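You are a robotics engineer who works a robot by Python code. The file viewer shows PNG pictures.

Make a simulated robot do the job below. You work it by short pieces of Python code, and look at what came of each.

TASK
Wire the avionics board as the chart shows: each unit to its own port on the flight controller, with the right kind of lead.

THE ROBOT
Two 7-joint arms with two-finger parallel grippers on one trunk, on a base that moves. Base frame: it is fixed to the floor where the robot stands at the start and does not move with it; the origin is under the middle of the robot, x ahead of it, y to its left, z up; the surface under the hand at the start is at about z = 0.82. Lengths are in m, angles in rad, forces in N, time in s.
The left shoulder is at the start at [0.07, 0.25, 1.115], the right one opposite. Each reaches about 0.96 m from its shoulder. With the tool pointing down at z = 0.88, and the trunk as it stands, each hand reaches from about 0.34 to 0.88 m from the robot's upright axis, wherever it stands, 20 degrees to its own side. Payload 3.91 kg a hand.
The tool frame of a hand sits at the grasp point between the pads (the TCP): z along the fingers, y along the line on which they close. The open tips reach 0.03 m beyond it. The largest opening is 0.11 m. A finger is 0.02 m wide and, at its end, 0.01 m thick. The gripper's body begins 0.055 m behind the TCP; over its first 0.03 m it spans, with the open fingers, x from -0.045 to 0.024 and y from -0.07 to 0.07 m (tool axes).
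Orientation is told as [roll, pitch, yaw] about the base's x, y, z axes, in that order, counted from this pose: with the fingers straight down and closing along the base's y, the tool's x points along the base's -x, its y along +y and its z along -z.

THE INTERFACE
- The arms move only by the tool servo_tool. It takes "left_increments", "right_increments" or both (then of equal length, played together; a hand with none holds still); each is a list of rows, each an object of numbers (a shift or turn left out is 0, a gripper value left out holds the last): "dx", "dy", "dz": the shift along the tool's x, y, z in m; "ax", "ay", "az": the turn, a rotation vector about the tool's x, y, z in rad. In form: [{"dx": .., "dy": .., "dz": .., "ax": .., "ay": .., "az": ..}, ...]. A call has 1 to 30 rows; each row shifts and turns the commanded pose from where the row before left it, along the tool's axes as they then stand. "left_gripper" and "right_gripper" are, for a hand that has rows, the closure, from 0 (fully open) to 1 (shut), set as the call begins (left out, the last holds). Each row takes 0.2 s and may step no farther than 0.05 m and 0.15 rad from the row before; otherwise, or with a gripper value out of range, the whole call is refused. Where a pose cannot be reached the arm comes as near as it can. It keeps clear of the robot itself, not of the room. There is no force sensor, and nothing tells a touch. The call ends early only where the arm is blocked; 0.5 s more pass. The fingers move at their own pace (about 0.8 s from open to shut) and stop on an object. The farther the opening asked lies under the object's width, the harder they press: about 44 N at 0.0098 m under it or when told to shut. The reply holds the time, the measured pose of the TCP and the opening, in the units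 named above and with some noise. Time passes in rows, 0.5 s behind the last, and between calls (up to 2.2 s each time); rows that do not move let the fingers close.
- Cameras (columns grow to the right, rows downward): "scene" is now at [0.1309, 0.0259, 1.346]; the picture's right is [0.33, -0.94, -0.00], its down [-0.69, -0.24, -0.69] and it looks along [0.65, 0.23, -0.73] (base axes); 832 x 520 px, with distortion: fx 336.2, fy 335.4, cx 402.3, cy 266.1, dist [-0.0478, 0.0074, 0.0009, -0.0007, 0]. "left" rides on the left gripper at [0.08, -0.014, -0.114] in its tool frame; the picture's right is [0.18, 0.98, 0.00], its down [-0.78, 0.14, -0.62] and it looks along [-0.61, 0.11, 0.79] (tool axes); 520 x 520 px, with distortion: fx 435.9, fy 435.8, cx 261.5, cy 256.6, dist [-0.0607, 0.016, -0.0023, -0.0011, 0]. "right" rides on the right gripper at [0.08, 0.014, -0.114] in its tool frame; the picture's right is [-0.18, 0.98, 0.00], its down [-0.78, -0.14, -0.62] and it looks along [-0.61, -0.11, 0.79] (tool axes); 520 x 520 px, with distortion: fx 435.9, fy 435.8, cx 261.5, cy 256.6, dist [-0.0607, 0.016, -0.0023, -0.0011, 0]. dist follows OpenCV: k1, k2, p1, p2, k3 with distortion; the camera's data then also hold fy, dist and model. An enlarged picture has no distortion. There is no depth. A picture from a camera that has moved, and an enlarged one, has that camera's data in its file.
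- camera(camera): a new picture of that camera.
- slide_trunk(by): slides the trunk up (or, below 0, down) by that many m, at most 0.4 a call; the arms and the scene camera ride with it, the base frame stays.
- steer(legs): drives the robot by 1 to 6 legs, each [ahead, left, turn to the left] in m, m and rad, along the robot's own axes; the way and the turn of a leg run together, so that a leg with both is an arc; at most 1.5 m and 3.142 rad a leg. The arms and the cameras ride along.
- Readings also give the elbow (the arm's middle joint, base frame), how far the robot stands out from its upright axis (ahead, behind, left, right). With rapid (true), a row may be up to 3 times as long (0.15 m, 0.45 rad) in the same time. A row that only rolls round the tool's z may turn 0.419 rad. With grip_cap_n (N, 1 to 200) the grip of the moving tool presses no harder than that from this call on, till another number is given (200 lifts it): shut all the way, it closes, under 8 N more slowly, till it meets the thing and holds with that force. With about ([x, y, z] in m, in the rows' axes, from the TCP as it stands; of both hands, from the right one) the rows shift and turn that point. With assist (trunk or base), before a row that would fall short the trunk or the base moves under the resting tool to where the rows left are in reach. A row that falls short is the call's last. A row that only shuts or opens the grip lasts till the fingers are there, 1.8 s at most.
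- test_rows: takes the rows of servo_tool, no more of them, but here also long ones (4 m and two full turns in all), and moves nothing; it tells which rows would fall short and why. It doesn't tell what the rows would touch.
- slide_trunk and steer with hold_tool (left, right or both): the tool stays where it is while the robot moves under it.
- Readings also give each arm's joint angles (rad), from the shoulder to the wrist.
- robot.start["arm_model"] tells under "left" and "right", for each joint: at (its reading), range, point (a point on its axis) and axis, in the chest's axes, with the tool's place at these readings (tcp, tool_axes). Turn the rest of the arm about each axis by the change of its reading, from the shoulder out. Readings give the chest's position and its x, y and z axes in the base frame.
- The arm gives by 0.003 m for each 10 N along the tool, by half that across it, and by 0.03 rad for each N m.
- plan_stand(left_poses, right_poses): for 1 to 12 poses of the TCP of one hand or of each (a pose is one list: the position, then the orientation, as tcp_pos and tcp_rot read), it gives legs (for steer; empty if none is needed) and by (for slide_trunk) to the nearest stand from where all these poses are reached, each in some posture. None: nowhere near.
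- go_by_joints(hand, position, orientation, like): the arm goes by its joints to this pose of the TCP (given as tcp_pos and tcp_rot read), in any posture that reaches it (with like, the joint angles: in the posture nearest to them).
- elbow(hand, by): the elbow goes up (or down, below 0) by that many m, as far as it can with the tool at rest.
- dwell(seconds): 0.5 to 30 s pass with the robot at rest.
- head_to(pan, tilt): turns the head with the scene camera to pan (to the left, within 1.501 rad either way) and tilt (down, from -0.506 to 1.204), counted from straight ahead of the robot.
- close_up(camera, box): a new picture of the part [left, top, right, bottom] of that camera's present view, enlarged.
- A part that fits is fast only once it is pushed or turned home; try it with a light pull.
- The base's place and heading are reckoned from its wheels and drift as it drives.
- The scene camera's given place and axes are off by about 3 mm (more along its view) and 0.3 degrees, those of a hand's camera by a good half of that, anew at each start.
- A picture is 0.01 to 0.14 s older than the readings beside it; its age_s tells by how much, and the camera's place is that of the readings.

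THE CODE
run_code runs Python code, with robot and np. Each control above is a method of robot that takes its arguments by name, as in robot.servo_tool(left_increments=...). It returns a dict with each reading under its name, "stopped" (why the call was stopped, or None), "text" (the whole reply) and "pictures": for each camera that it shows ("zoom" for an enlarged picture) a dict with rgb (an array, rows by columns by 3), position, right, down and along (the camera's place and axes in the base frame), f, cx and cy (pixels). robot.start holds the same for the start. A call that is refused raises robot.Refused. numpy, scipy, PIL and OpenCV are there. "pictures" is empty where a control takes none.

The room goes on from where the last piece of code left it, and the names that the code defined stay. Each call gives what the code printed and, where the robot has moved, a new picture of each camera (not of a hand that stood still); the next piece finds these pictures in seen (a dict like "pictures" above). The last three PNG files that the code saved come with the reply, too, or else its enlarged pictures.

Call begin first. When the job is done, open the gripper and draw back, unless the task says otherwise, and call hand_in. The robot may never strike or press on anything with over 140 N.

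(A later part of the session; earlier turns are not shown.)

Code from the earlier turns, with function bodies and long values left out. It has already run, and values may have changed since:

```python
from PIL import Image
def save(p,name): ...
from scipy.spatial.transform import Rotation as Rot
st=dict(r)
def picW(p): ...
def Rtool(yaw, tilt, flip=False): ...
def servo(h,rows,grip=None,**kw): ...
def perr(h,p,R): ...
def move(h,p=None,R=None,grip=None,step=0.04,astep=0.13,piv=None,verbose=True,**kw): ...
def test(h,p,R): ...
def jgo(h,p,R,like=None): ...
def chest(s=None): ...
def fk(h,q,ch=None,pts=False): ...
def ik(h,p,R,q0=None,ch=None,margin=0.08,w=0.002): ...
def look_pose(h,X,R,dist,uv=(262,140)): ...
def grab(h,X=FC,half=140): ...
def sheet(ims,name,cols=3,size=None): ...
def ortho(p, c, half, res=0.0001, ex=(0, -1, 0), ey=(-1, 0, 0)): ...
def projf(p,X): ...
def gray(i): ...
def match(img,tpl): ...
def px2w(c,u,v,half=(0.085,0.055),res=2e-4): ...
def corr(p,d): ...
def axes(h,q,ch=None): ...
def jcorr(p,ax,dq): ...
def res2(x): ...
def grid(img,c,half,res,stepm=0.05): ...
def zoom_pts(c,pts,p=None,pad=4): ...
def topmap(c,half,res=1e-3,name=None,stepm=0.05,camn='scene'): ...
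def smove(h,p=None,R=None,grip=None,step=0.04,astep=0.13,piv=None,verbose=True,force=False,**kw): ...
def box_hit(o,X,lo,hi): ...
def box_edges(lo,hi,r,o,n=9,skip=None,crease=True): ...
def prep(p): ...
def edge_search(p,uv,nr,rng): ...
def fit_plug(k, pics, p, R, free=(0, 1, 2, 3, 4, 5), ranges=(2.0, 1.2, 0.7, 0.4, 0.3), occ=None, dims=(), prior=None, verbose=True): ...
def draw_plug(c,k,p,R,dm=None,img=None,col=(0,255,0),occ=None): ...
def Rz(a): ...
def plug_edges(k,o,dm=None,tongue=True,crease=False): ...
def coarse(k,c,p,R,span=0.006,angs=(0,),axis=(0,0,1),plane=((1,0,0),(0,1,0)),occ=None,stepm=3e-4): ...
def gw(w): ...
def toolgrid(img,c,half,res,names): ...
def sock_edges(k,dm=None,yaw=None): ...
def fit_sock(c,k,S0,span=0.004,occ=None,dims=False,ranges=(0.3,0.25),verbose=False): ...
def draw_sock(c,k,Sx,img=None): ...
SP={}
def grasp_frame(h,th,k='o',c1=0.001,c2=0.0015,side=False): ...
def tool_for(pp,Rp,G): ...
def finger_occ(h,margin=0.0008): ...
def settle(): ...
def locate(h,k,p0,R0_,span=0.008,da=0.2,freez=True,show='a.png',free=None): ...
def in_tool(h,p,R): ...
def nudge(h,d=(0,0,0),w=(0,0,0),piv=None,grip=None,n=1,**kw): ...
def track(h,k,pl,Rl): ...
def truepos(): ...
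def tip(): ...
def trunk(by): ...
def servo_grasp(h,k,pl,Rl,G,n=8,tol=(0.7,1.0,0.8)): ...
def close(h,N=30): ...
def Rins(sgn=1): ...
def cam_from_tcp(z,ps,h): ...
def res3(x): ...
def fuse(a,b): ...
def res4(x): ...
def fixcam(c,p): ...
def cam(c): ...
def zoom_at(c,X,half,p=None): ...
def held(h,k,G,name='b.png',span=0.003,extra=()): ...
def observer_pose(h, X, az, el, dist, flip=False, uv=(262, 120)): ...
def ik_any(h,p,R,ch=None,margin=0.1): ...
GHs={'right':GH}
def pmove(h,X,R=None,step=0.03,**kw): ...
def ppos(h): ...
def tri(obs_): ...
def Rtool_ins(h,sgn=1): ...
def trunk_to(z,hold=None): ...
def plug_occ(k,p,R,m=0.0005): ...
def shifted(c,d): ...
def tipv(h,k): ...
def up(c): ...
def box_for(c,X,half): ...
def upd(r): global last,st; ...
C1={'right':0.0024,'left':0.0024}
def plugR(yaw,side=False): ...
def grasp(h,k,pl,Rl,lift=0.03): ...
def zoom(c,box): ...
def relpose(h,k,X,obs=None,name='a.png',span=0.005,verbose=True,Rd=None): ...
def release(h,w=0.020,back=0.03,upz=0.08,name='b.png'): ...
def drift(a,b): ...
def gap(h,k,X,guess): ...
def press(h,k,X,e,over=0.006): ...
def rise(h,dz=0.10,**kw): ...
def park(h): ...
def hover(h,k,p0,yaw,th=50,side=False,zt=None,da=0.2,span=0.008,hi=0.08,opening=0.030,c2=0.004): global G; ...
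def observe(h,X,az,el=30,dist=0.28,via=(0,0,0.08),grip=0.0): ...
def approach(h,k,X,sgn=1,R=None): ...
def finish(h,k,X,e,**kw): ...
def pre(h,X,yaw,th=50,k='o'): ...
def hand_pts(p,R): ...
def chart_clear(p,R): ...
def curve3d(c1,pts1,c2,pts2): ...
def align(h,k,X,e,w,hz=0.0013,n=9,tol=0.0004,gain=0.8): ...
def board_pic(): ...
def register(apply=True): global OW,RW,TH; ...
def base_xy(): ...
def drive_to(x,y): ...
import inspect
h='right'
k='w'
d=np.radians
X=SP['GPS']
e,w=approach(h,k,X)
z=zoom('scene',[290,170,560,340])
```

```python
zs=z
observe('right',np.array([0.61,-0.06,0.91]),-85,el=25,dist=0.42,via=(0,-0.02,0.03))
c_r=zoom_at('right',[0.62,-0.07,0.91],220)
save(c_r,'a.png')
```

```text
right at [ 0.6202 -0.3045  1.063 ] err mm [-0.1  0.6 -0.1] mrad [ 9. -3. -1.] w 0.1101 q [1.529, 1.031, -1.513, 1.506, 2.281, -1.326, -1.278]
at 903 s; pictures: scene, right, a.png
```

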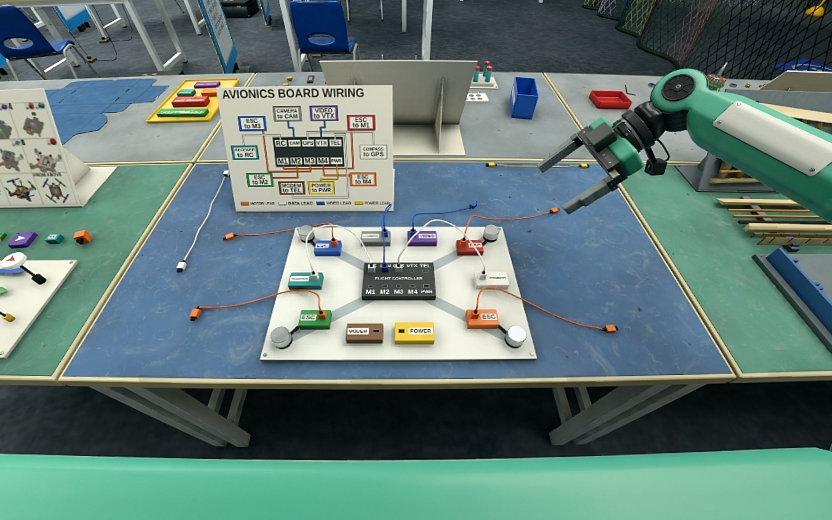

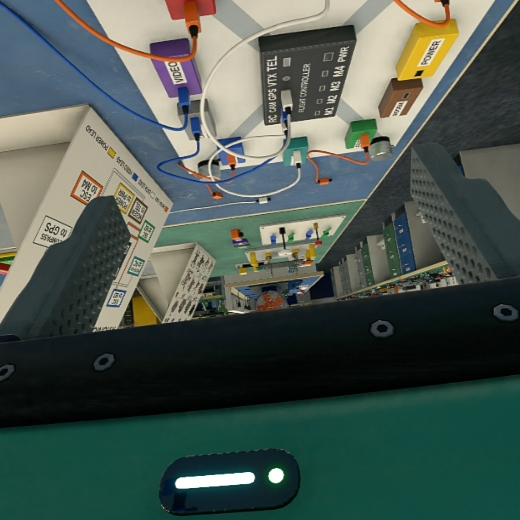

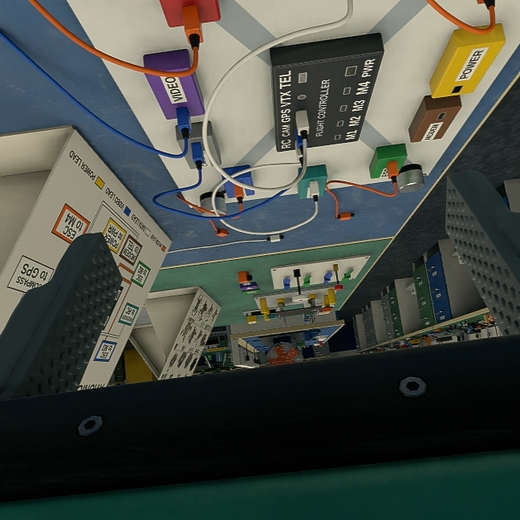

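```python
curve3d(zs,[(334,270),(345,245),(375,205),(410,170),(445,153),(500,170),(545,210),(580,255),(591,285)],c_r,[(303,135),(302,165),(290,183),(265,189),(235,180),(212,155),(204,125),(210,95),(232,68),(262,49),(300,37),(335,26),(348,16),(351,3)])
```

```text
(334, 270) [array([ 0.582, -0.002,  0.887]), array([ 0.651, -0.002,  0.807])] 0.2
(345, 245) [array([ 0.588, -0.01 ,  0.907]), array([ 0.661, -0.011,  0.825])] 0.0
(375, 205) [array([ 0.605, -0.031,  0.928]), array([ 0.666, -0.034,  0.865])] 0.1
(410, 170) [array([ 0.632, -0.056,  0.934]), array([ 0.657, -0.058,  0.911])] 0.1
(445, 153) [array([ 0.643, -0.08 ,  0.939])] 1.1
(500, 170) [array([ 0.605, -0.112,  0.96 ]), array([ 0.655, -0.123,  0.911])] 0.2
(545, 210) [array([ 0.63 , -0.154,  0.895])] 0.4
(580, 255) [array([ 0.587, -0.173,  0.894])] 0.1
(591, 285) [array([ 0.563, -0.177,  0.891])] 0.1
at 903 s; pictures: none, as the robot has not moved
```

```python
park('right')
topmap([0.72,0.45,0.8245],(0.16,0.32),0.0006,'t.png')
Image.fromarray(up(zoom_at('left',[0.615,0.50,0.8245],70))).save('a.png')
for zt_ in (0,):
    p,R=pre('left',[0.61,0.50,0.825],np.pi,th=50); print(test('left',p,R))
```

```text
left hand would fall short: row 4 (row 4: joint 6 at its end (1 is at the shoulder); short by 0.018 m and 0.052 rad; no clear posture reaches the last pose from here; it does with the base 0.1 m ahead and 0.0 to the left; it does with the tool turned by [0.367, -0.244, -0.279] rad about the base axes; with assist the robot looks for a place from which the rows are in reach)
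at 907 s; pictures: scene, right, t.png, a.png
```

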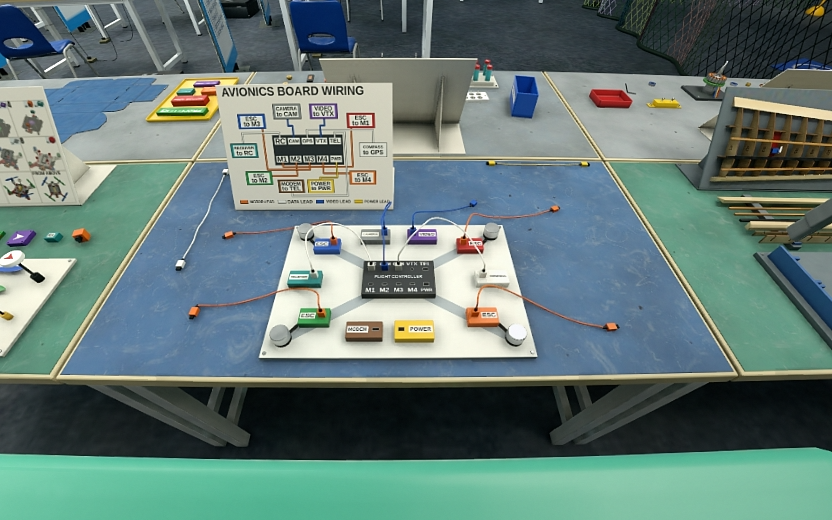

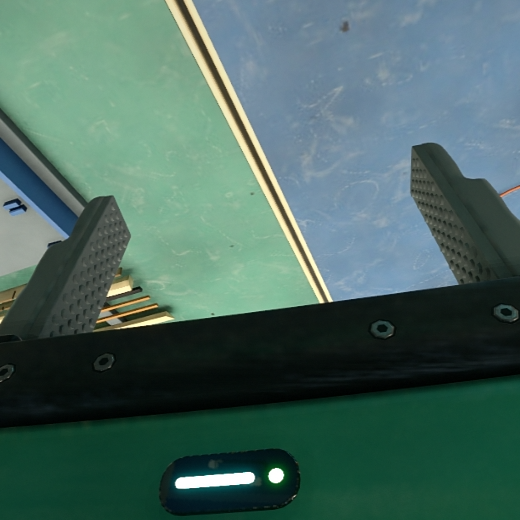

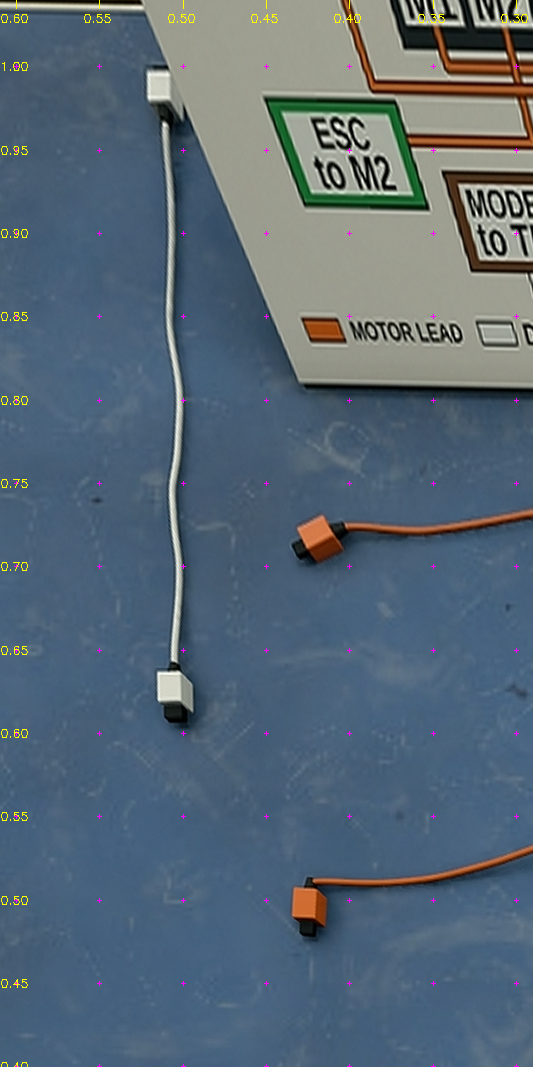

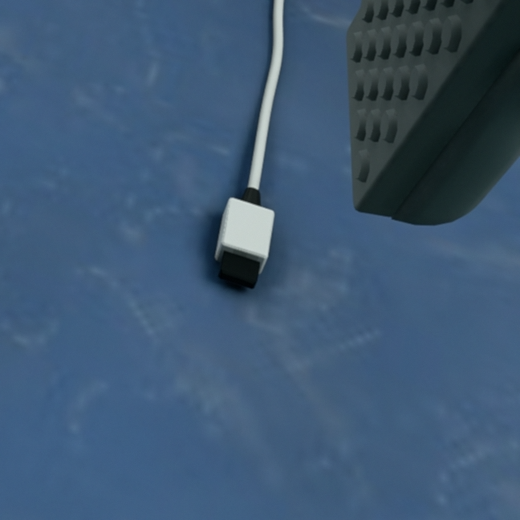

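```python
print(base_xy(), st['stands out'])
drive_to(0.11,0.0)
h='left';k='w'
for z_ in (0.825,0.9):
    p,R=pre('left',[0.615,0.505,z_],np.pi,th=50); print(test('left',p,R))
topmap([0.62,0.47,0.8245],(0.10,0.12),0.0004,'t.png')
```

```text
[-0.0008  0.0015 -0.0029] [0.436, 0.29, 0.71, 0.714]
base [ 0.1152 -0.0023 -0.0089]
every row is in reach
every row is in reach
at 909 s; pictures: scene, right, left, t.png
```

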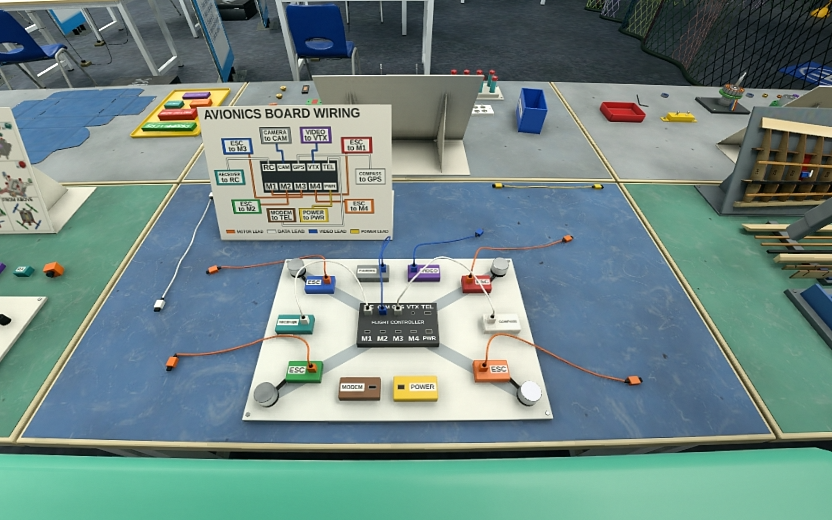

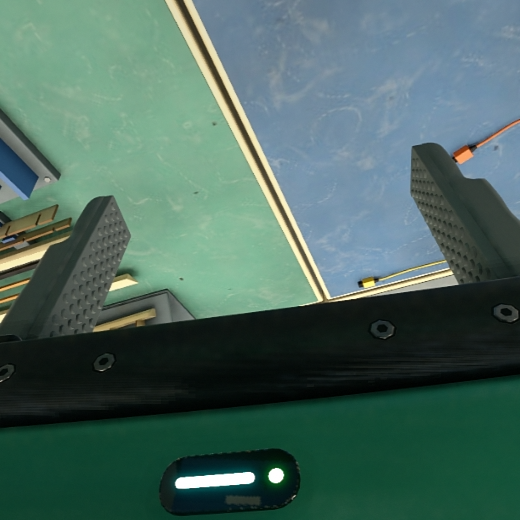

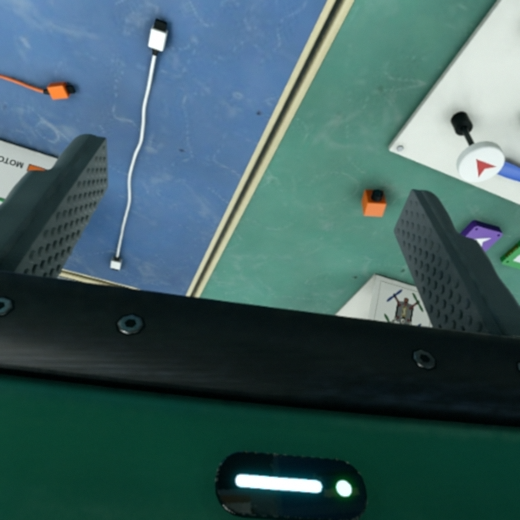

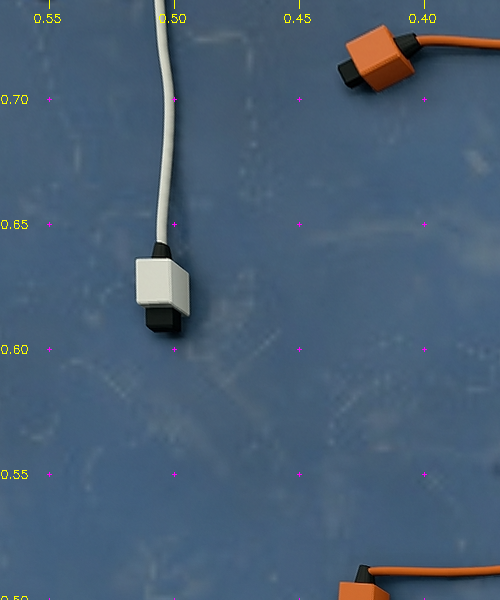

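```python
yaw=np.radians(180)
smove(h,*pre(h,[0.615,0.53,1.0],yaw,th=35))
pl,Rl=hover(h,k,[0.615,0.504],yaw,th=50,da=0.25,span=.008,opening=.03)
```

```text
left at [0.6459 0.5277 1.0271] err mm [-1.5  2.3  0.6] mrad [-0.  6. -5.] w 0.1093 q [1.749, 1.079, -1.909, 1.319, 1.84, -2.002, 0.248]
left at [0.6473 0.5066 0.9292] err mm [ 1.1 -2.6 -0.4] mrad [-1. -5. -0.] w 0.0818 q [1.581, 0.887, -2.051, 1.101, 1.948, -2.021, 0.173]
fit w n 73 median mm 0.027 inl 1.00 {}
plug fixed-z [0.6105 0.5045 0.8245] free [0.6101 0.5046 0.8237] yaw deg -179.0 a_z 0.000
at 915 s; pictures: scene, left, a.png
```

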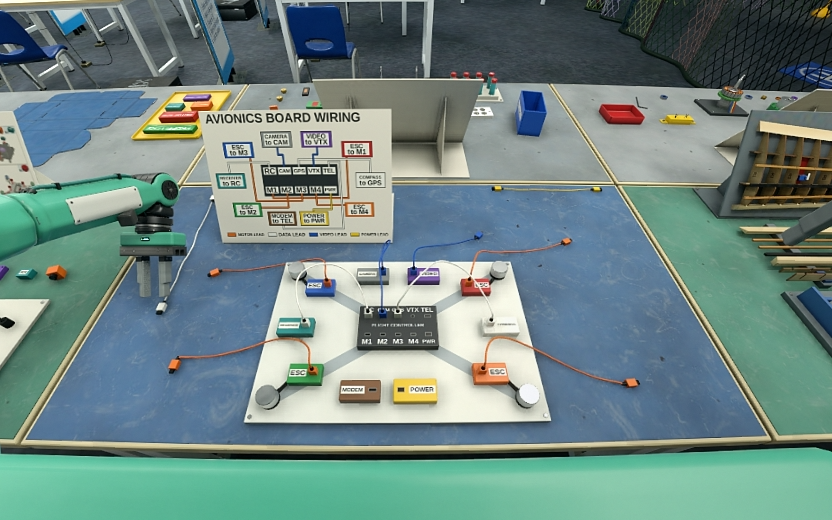

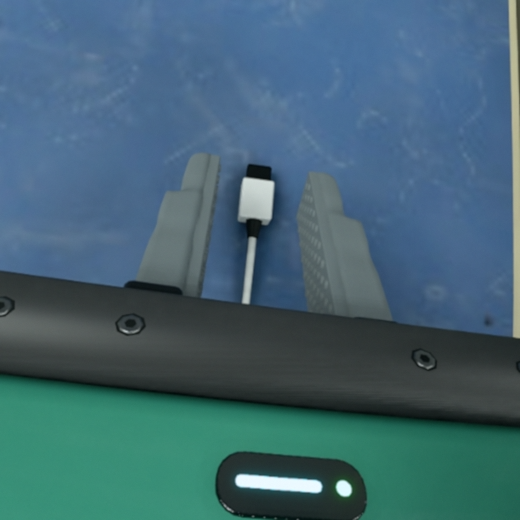

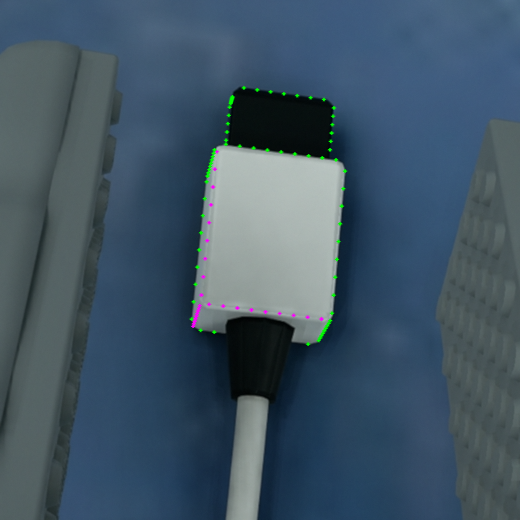

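```python
grasp(h,k,pl,Rl,lift=0.04)
print(ppos(h))
pmove(h,[0.66,0.53,1.0],Rtool(0,d(-25)))
pmove(h,[0.68,0.54,1.15],Rtool(0,d(15)))
```

```text
grasp err a,side,z mm [-0.3  1.4 -5.5] mrad [ 3. -1.  3.]
 grasp err a,side,z mm [-0.1  0.1 -0.8] mrad [ 3. -1. -1.]
 grasp err a,side,z mm [0.8 0.7 0.7] mrad [ 3. -1. -1.]
fit w n 37 median mm 0.013 inl 1.00 {}
held: in tool [0.0032 0.0002 0.0418] slip mm (a,w,t) [ 0.62 -0.16 -0.06] turn deg [ 0.  -1.1  0.1] width 0.013
[0.6095 0.5046 0.863 ]
left at [0.683  0.5304 1.0367] err mm [-2.5 -0.5 -0.2] mrad [ 6. -8. -1.] w 0.013 q [1.785, 1.054, -1.901, 1.269, 1.808, -1.897, 0.208]
left at [0.6701 0.5396 1.1918] err mm [ 2.2  0.3 -0.6] mrad [1. 8. 3.] w 0.013 q [2.042, 1.353, -1.676, 1.658, 1.621, -1.656, 0.311]
at 924 s; pictures: scene, left, a.png, b.png
```

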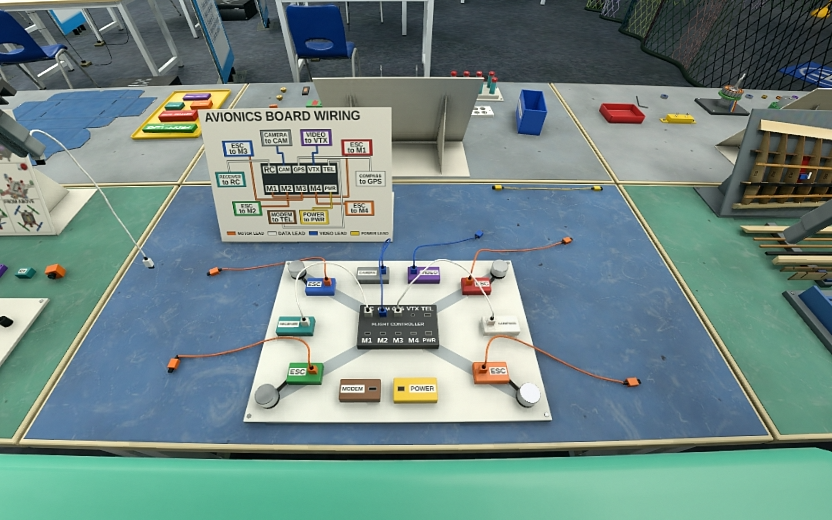

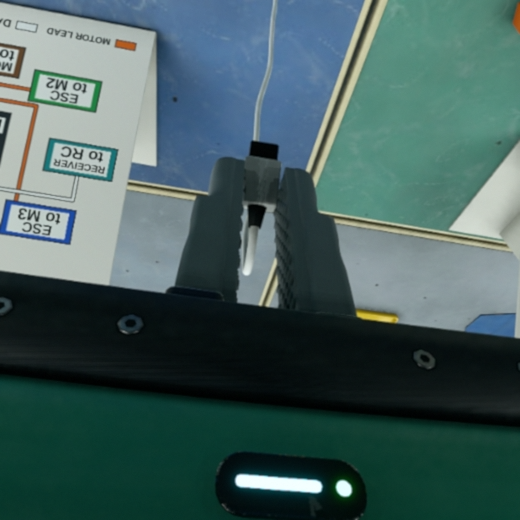

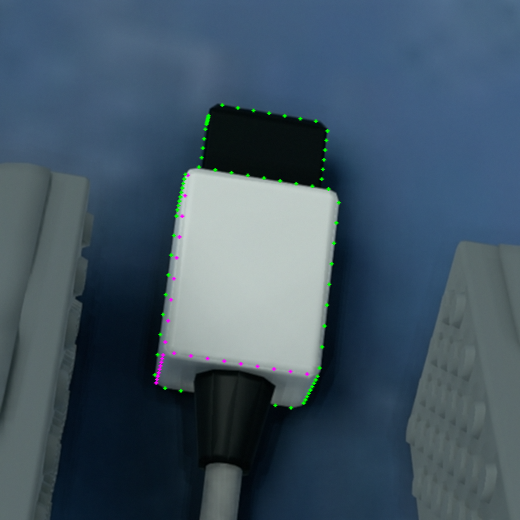

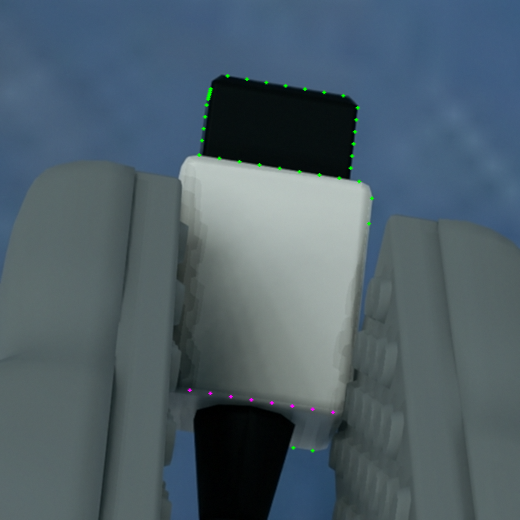

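```python
pmove(h,[0.62,0.50,1.30],Rtool(0,d(30)))
drive_to(0,0)
robot.head_to(pan=0,tilt=0.9) if False else None
register()
print(ppos(h))
for P_,R_ in [([0.55,0.1,1.30],Rtool(d(-30),d(35))),([0.58,-0.34,1.28],Rtool(d(-65),d(42))),([0.58,-0.34,1.10],Rtool(d(-65),d(42)))]:
    print(test(h,np.array(P_)-R_@GHs[h][0],R_))
```

```text
left at [0.6009 0.4998 1.3357] err mm [1.  0.1 2. ] mrad [-4.  0. -3.] w 0.013 q [2.276, 1.386, -1.515, 1.817, 1.653, -1.792, 0.445]
base [-0.0017  0.0051 -0.0029]
[-1.3 -0. ] 0.99 | [-1.5  0. ] 0.98 | [-1.1 -0.1] 0.98 | [-1.7 -0. ] 0.98 | [-1.1 -0.2] 0.93 | [-1.8 -0.2] 0.97 | [-1.3 -0.1] 0.96 | 
turn mrad -1.6 shift at centre mm [-1.4 -0.1]
[0.5071 0.5029 1.2962]
every row is in reach
every row is in reach
every row is in reach
at 932 s; pictures: scene, right, left, 1688_zoom.png
```

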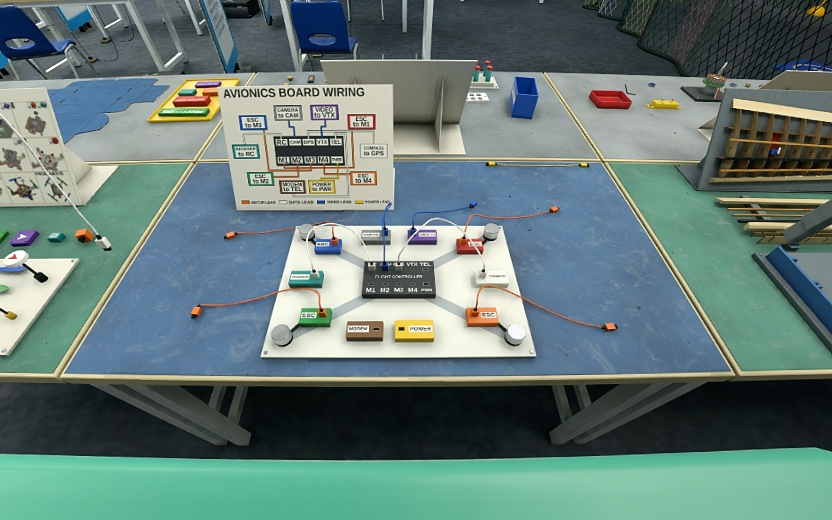

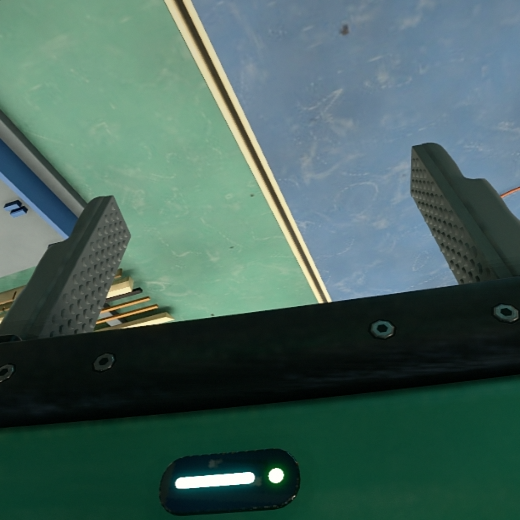

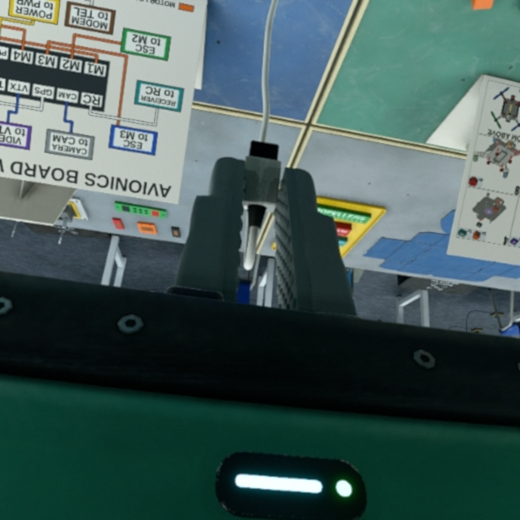

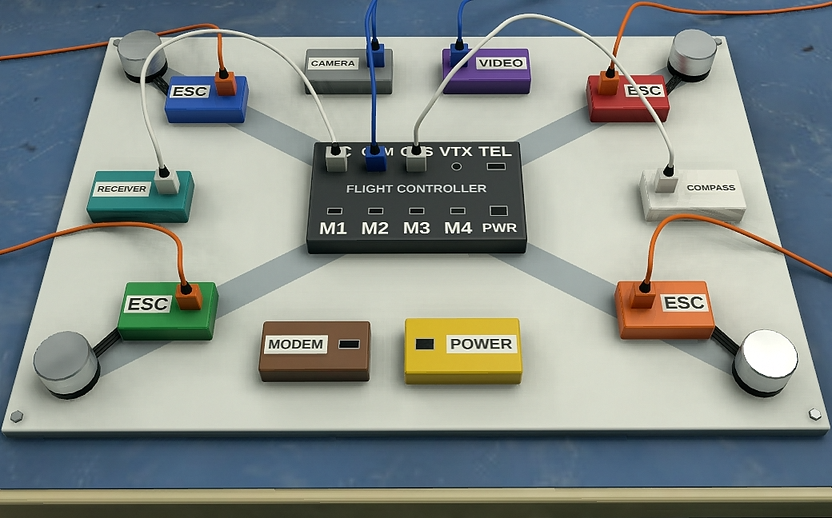

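```python
pmove(h,[0.55,0.1,1.31],Rtool(d(-30),d(35)),step=0.025)
pmove(h,[0.575,-0.34,1.28],Rtool(d(-65),d(42)),step=0.025)
robot.dwell(seconds=2); 
pmove(h,[0.575,-0.34,1.17],step=0.02)
robot.dwell(seconds=1)
```

```text
left at [0.5314 0.1088 1.348 ] err mm [ 0.   1.8 -2. ] mrad [ 3.  4. -1.] w 0.013 q [2.182, 0.726, -1.466, 1.908, 1.766, -1.422, 0.756]
left at [ 0.5641 -0.3193  1.3124] err mm [-0.1  2.4  0.8] mrad [-8. -5. -6.] w 0.013 q [1.983, -0.204, -1.4, 1.105, 1.71, -1.114, 0.284]
left at [ 0.5644 -0.3151  1.2017] err mm [-0.3 -2.1  1.7] mrad [3. 1. 1.] w 0.013 q [1.866, -0.15, -1.541, 1.286, 1.59, -0.951, 0.405]
at 950 s; pictures: scene, left
```

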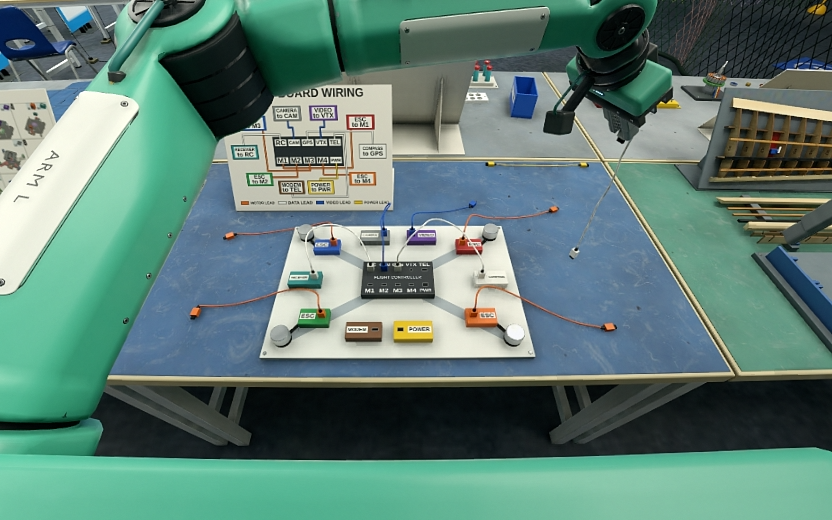

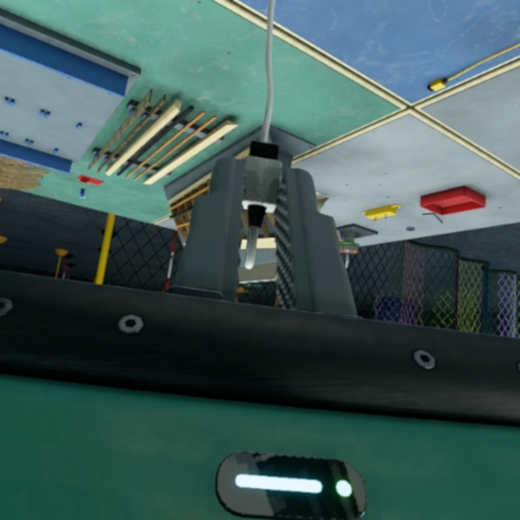

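```python
pmove(h,[0.58,-0.34,1.125],step=0.015)
a=zoom('scene',[500,200,640,300])
pmove(h,[0.56,-0.28,1.08],step=0.015)
b=zoom('scene',[500,200,640,300])
pmove(h,[0.56,-0.19,1.03],Rtool(d(-55),d(42)),step=0.02)
c=zoom('scene',[500,200,640,300])
sheet([a['rgb'],b['rgb'],c['rgb']],'a.png',3,500)
```

```text
left at [ 0.5677 -0.3165  1.1596] err mm [ 1.4 -0.6 -1.3] mrad [ 0. -1.  1.] w 0.013 q [1.806, -0.154, -1.581, 1.302, 1.525, -0.908, 0.428]
left at [ 0.55   -0.2562  1.1127] err mm [-0.9 -0.9  0.6] mrad [-3. -2. -0.] w 0.013 q [1.777, 0.005, -1.66, 1.56, 1.408, -0.836, 0.572]
left at [ 0.5467 -0.1696  1.0628] err mm [-1.5  0.5  0.4] mrad [ 2. -0.  3.] w 0.013 q [1.752, 0.187, -1.749, 1.81, 1.145, -0.843, 0.902]
at 955 s; pictures: scene, left
```

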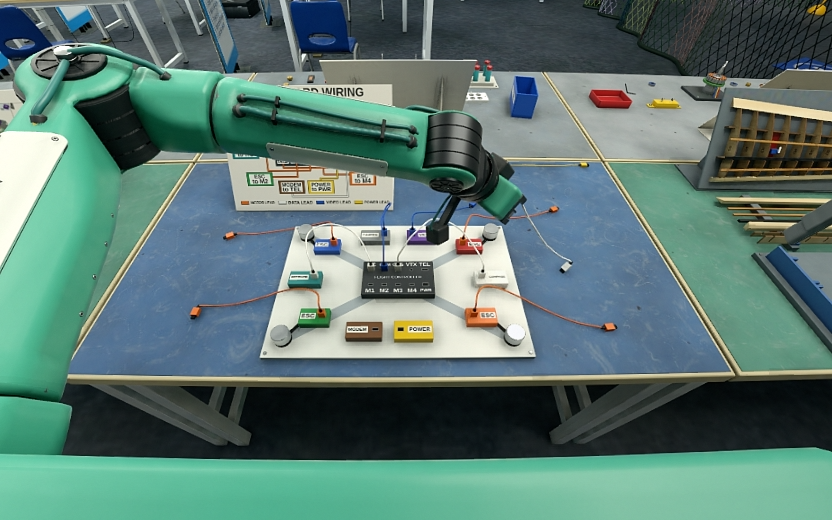

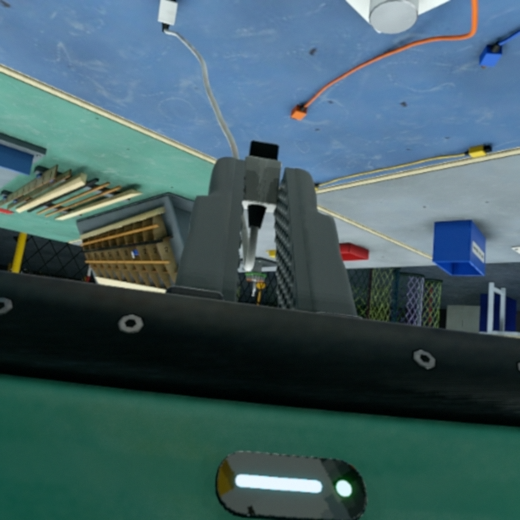

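```python
topmap([0.60,-0.36,0.8245],(0.10,0.08),0.0003,'t.png')
save(zoom('left',[110,0,250,140]),'z.png')
```

```text
at 955 s; pictures: t.png, z.png
```

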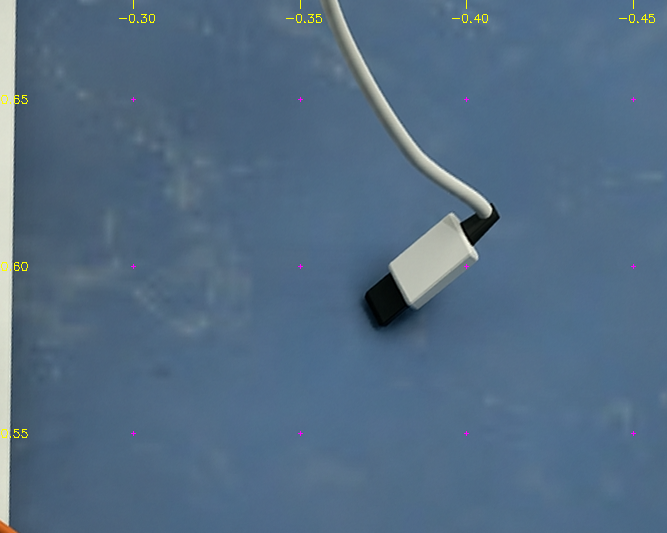

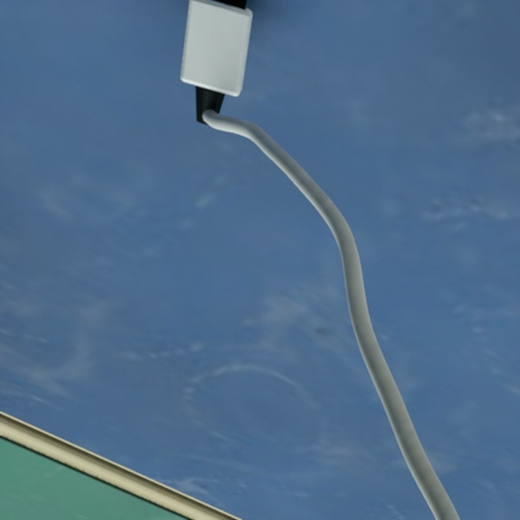

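```python
pmove(h,[0.56,-0.10,1.02],Rtool(d(-40),d(42)),step=0.015)
a=topmap([0.60,-0.34,0.8245],(0.10,0.08),0.0004,'a.png')
X=SP['TEL']
pmove(h,X+[-0.01,0,0.10],Rtool(d(-20),d(42)),step=0.015)
topmap([0.60,-0.34,0.8245],(0.10,0.08),0.0004,'b.png')
```

```text
left at [ 0.5385 -0.0828  1.0538] err mm [ 1.8 -0.9 -0.6] mrad [ 2.  6. -1.] w 0.013 q [1.759, 0.346, -1.775, 2.025, 0.962, -1.016, 1.234]
left at [ 0.5472 -0.0521  0.9832] err mm [-1.5  1.1 -0. ] mrad [-1. -3. -2.] w 0.013 q [1.642, 0.307, -1.854, 2.021, 0.754, -1.239, 1.602]
at 959 s; pictures: scene, left, a.png, b.png
```

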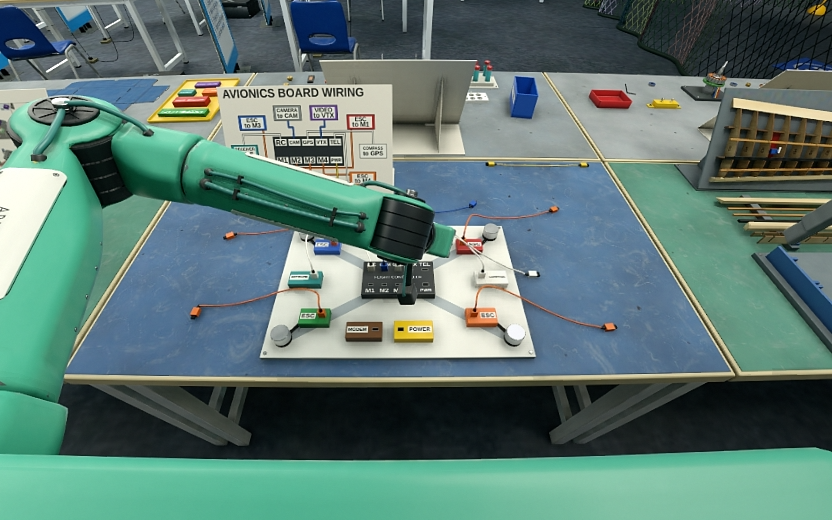

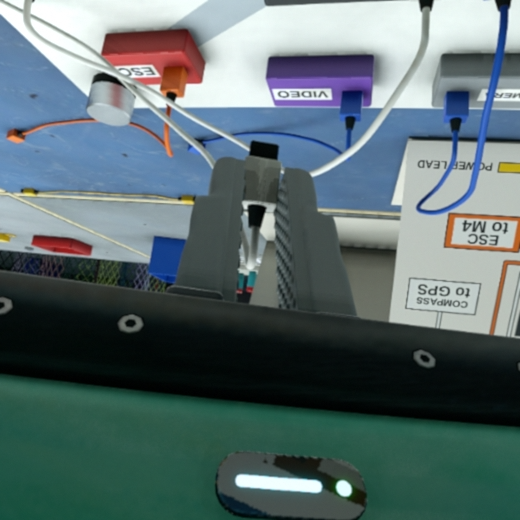

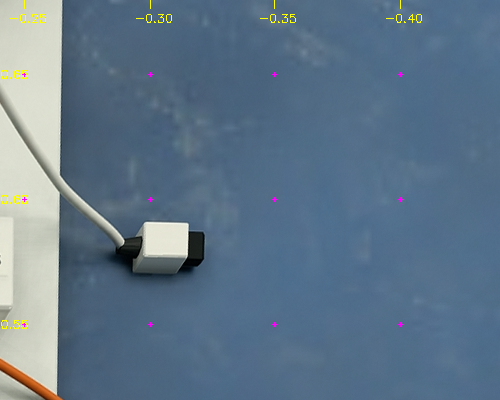

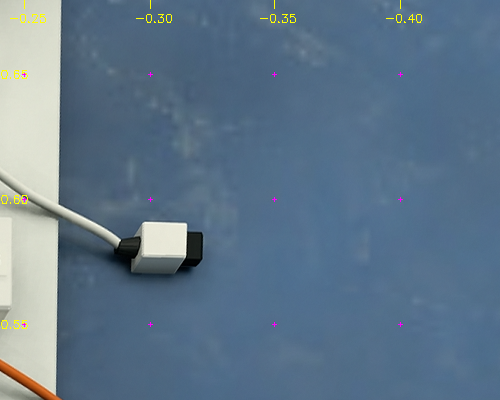

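```python
pmove(h,X+[-0.004,0,0.05],Rtool_ins(h),step=0.02)
observe('right',X,-100,el=33,dist=.31,via=(0,-0.04,0.08),grip=gw(0.06))
Image.fromarray(up(zoom_at('right',X+[0,0,0.04],130))).save('a.png')
```

```text
left at [ 0.5509 -0.0593  0.9336] err mm [-0.2 -0.2 -0.1] mrad [2. 6. 8.] w 0.013 q [1.536, 0.173, -1.874, 1.894, 0.717, -1.464, 1.878]
right at [ 0.5538 -0.183   0.9766] err mm [-0.7 -2.  -1. ] mrad [-1.  2.  9.] w 0.0608 q [1.663, 0.984, -1.869, 1.943, 1.902, -0.784, -0.627]
at 966 s; pictures: scene, right, left, a.png
```

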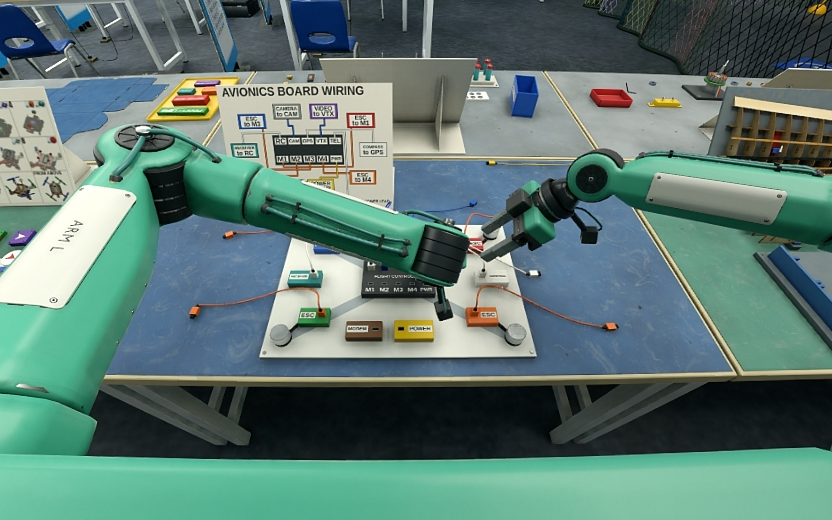

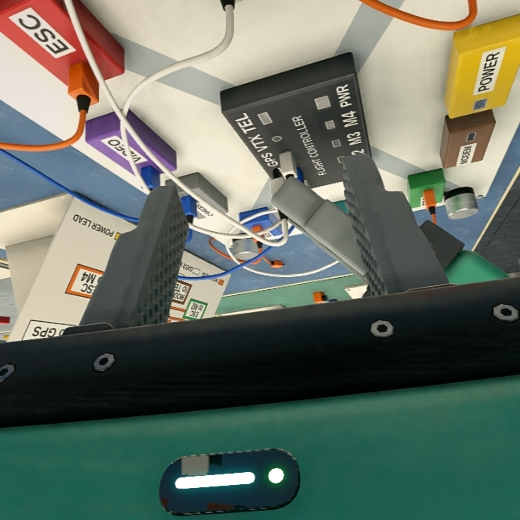

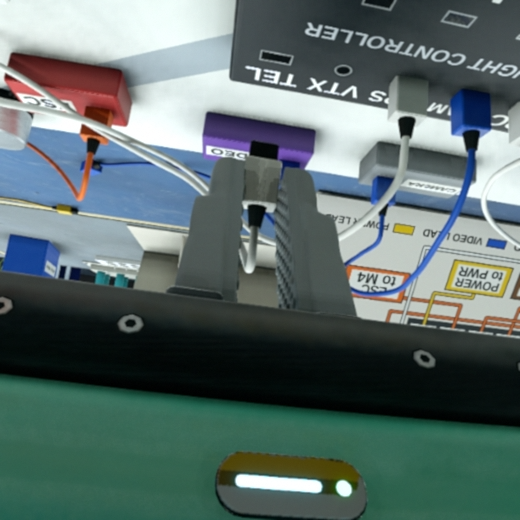

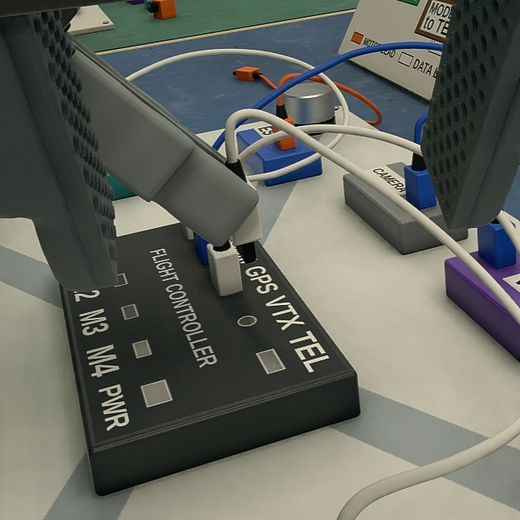

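```python
observe('right',X,-88,el=30,dist=.31,via=(0,0,0.01),grip=gw(0.06))
pmove(h,X+[0,0,0.016],Rtool_ins(h),step=0.02)
GHs[h]=held(h,k,GHs[h],name=None)
e,w=relpose(h,k,X,name='b.png')
```

```text
right at [ 0.5804 -0.1955  0.968 ] err mm [-0.4  0.5 -0.4] mrad [-0.  3.  4.] w 0.0608 q [1.585, 0.946, -1.794, 1.761, 2.147, -0.918, -1.059]
left at [ 0.5552 -0.0592  0.899 ] err mm [-0.5 -0.3  0.5] mrad [-1.  1.  5.] w 0.013 q [1.489, 0.166, -1.894, 1.861, 0.672, -1.449, 1.878]
fit w n 38 median mm 0.026 inl 0.76 {}
held: in tool [ 0.005  -0.0003  0.0382] slip mm (a,w,t) [-1.47  0.45  3.76] turn deg [-0.  -2.1 -0.1] width 0.013
 tip-socket mm [-0.68 -0.52  6.54] own view only [-4.13 -0.59  7.81] tilt deg [ 0.1 -1.1 -0.2]
at 968 s; pictures: scene, right, left, b.png
```

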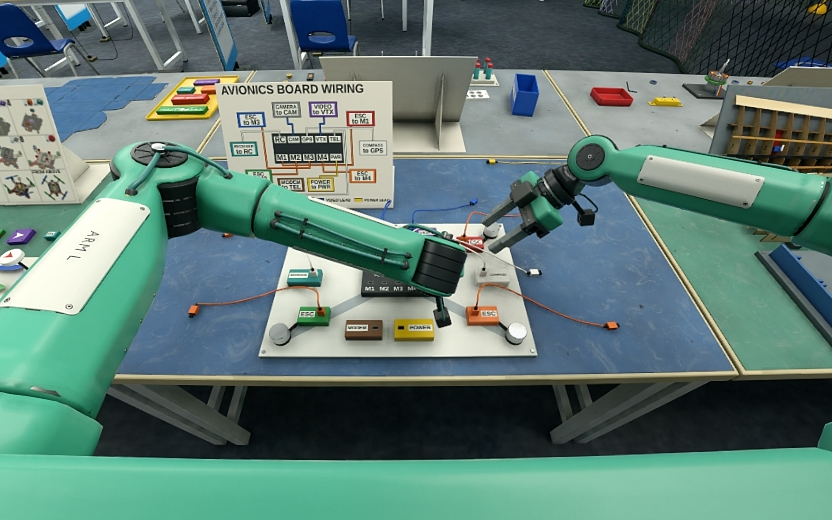

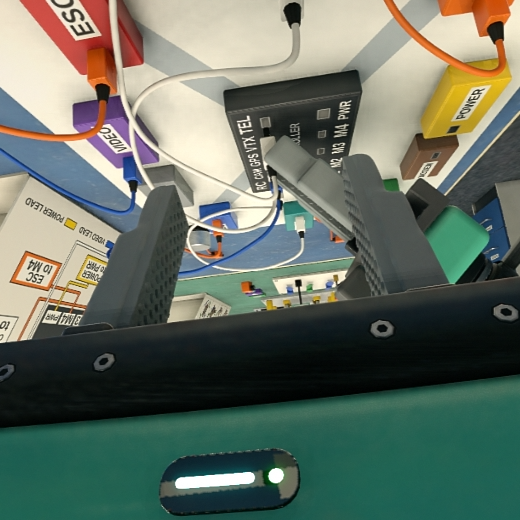

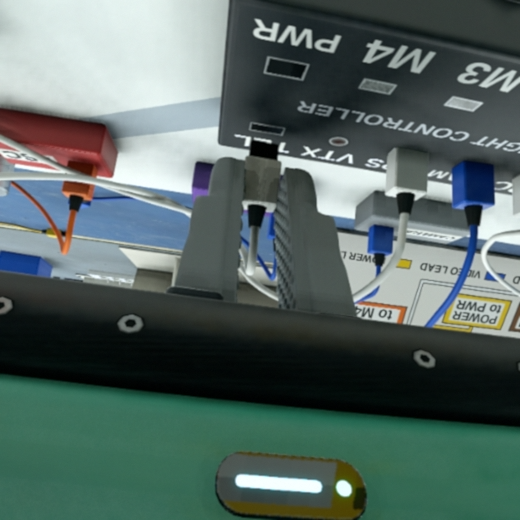

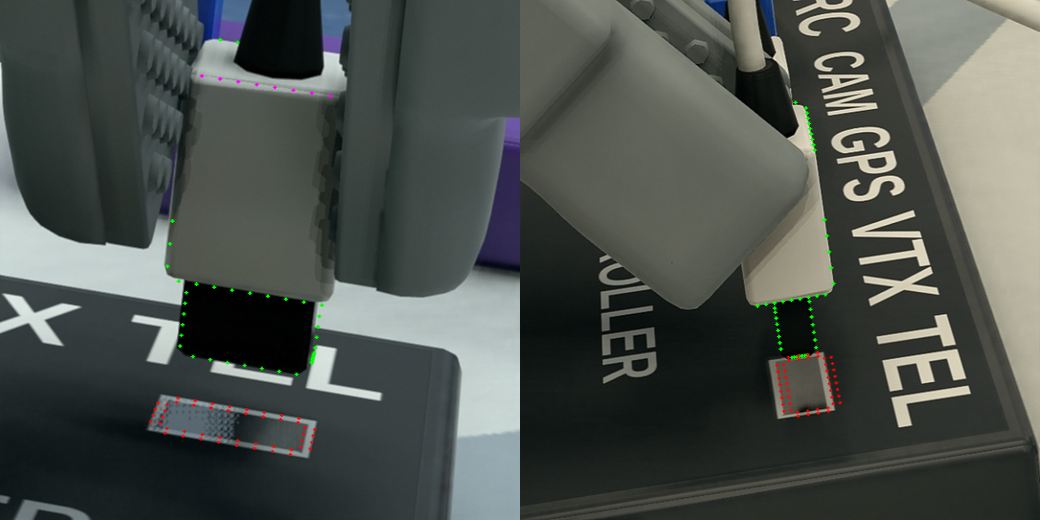

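```python
src=inspect.getsource(fit_sock)
src=src.replace("""    if occ is not None: m=m*~occ(c,PX.reshape(-1,3)).reshape(m.shape)""","""    if POLAR:
        out=np.sign(((projf(c,S0+X*1.05)-projf(c,S0+X))*nr).sum(1)); sg=np.where(np.arange(len(X))<len(X)//2,1,-1)*out
        m=np.sqrt(np.maximum(0,(gx[v,u,0]*nr[None,:,0]+gy[v,u,0]*nr[None,:,1])*sg))-0.6*np.sqrt(np.linalg.norm(gx[v,u]*t[None,:,:1]+gy[v,u]*t[None,:,1:],axis=-1))
    if occ is not None: m=m*~occ(c,PX.reshape(-1,3)).reshape(m.shape)""")
POLAR=True
exec(src)
Gm=grasp_frame(h,np.radians(50),k,C1[h],0.004)
GHs[h]=(np.array([0.0032,0.0002,0.0418]),Gm[1]@Rot.from_rotvec(np.radians([0,-1.5,0.1])).as_matrix())
def approach(h,k,X,sgn=1,R=None,do_align=True):
    pmove(h,X+[0,0,0.016],Rtool_ins(h,sgn) if R is None else R,step=0.02)
    g=held(h,k,GHs[h],name=None,span=0.0009)
    if np.linalg.norm(g[0]-GHs[h][0])<0.0015: GHs[h]=g
    e,w=relpose(h,k,X,name='b.png')
    return align(h,k,X,e,w) if do_align else (e,w)
g=held(h,k,GHs[h],name='a.png',span=0.0009)
e,w=relpose(h,k,X,name='b.png')
```

```text
fit w n 38 median mm 0.021 inl 1.00 {}
held: in tool [0.0031 0.0003 0.0422] slip mm (a,w,t) [ 0.21 -0.08 -0.37] turn deg [-0.  -0.6 -0.1] width 0.013
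 tip-socket mm [ 0.15 -0.11  6.31] own view only [-0.11 -0.18  6.29] tilt deg [ 0.1 -1.  -0.2]
at 968 s; pictures: a.png, b.png
```

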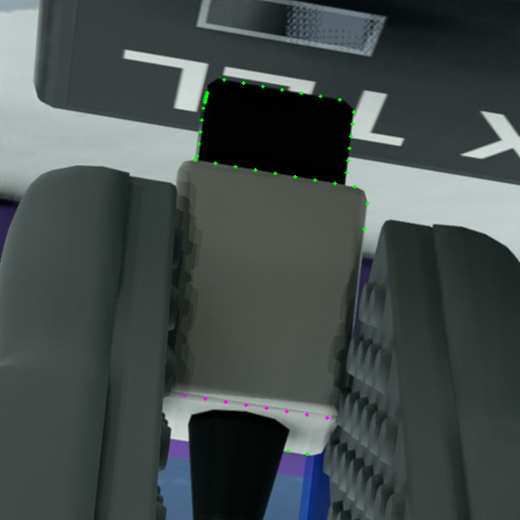

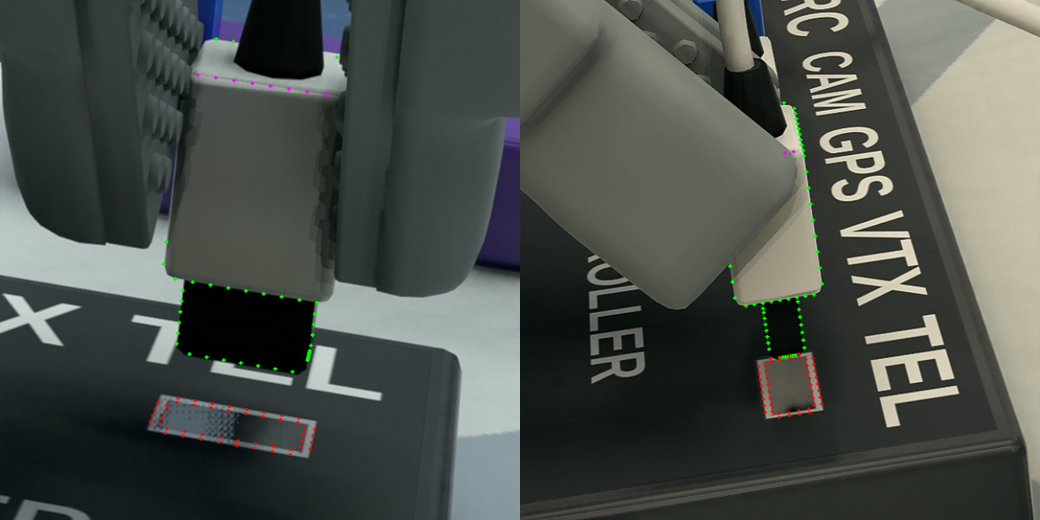

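```python
e,w=align(h,k,X,e,w)
```

```text
cmd [-0.07  0.05 -3.01] tip-socket mm [-0.46 -0.77  4.82] own view only [-0.2  -0.75  4.65] tilt deg [ 0.2  0.3 -0.4]
cmd [ 0.21  0.35 -2.11] tip-socket mm [-1.   -0.04  1.79] own view only [-0.36  0.03  1.38] tilt deg [-0.1  0.3 -0.4]
cmd [ 0.45  0.02 -0.24] tip-socket mm [-0.89 -0.08  1.31] own view only [-0.51 -0.03  1.02] tilt deg [ 0.2  0.2 -0.3]
cmd [ 0.4   0.03 -0.01] tip-socket mm [-0.58 -0.09  1.32] own view only [1.16 0.02 0.37] tilt deg [ 0.2  0.2 -0.3]
cmd [ 0.26  0.04 -0.01] tip-socket mm [0.14 0.38 1.39] own view only [0.02 0.36 1.35] tilt deg [ 0.2  0.3 -0.4]
at 971 s; pictures: scene, left, a.png
```

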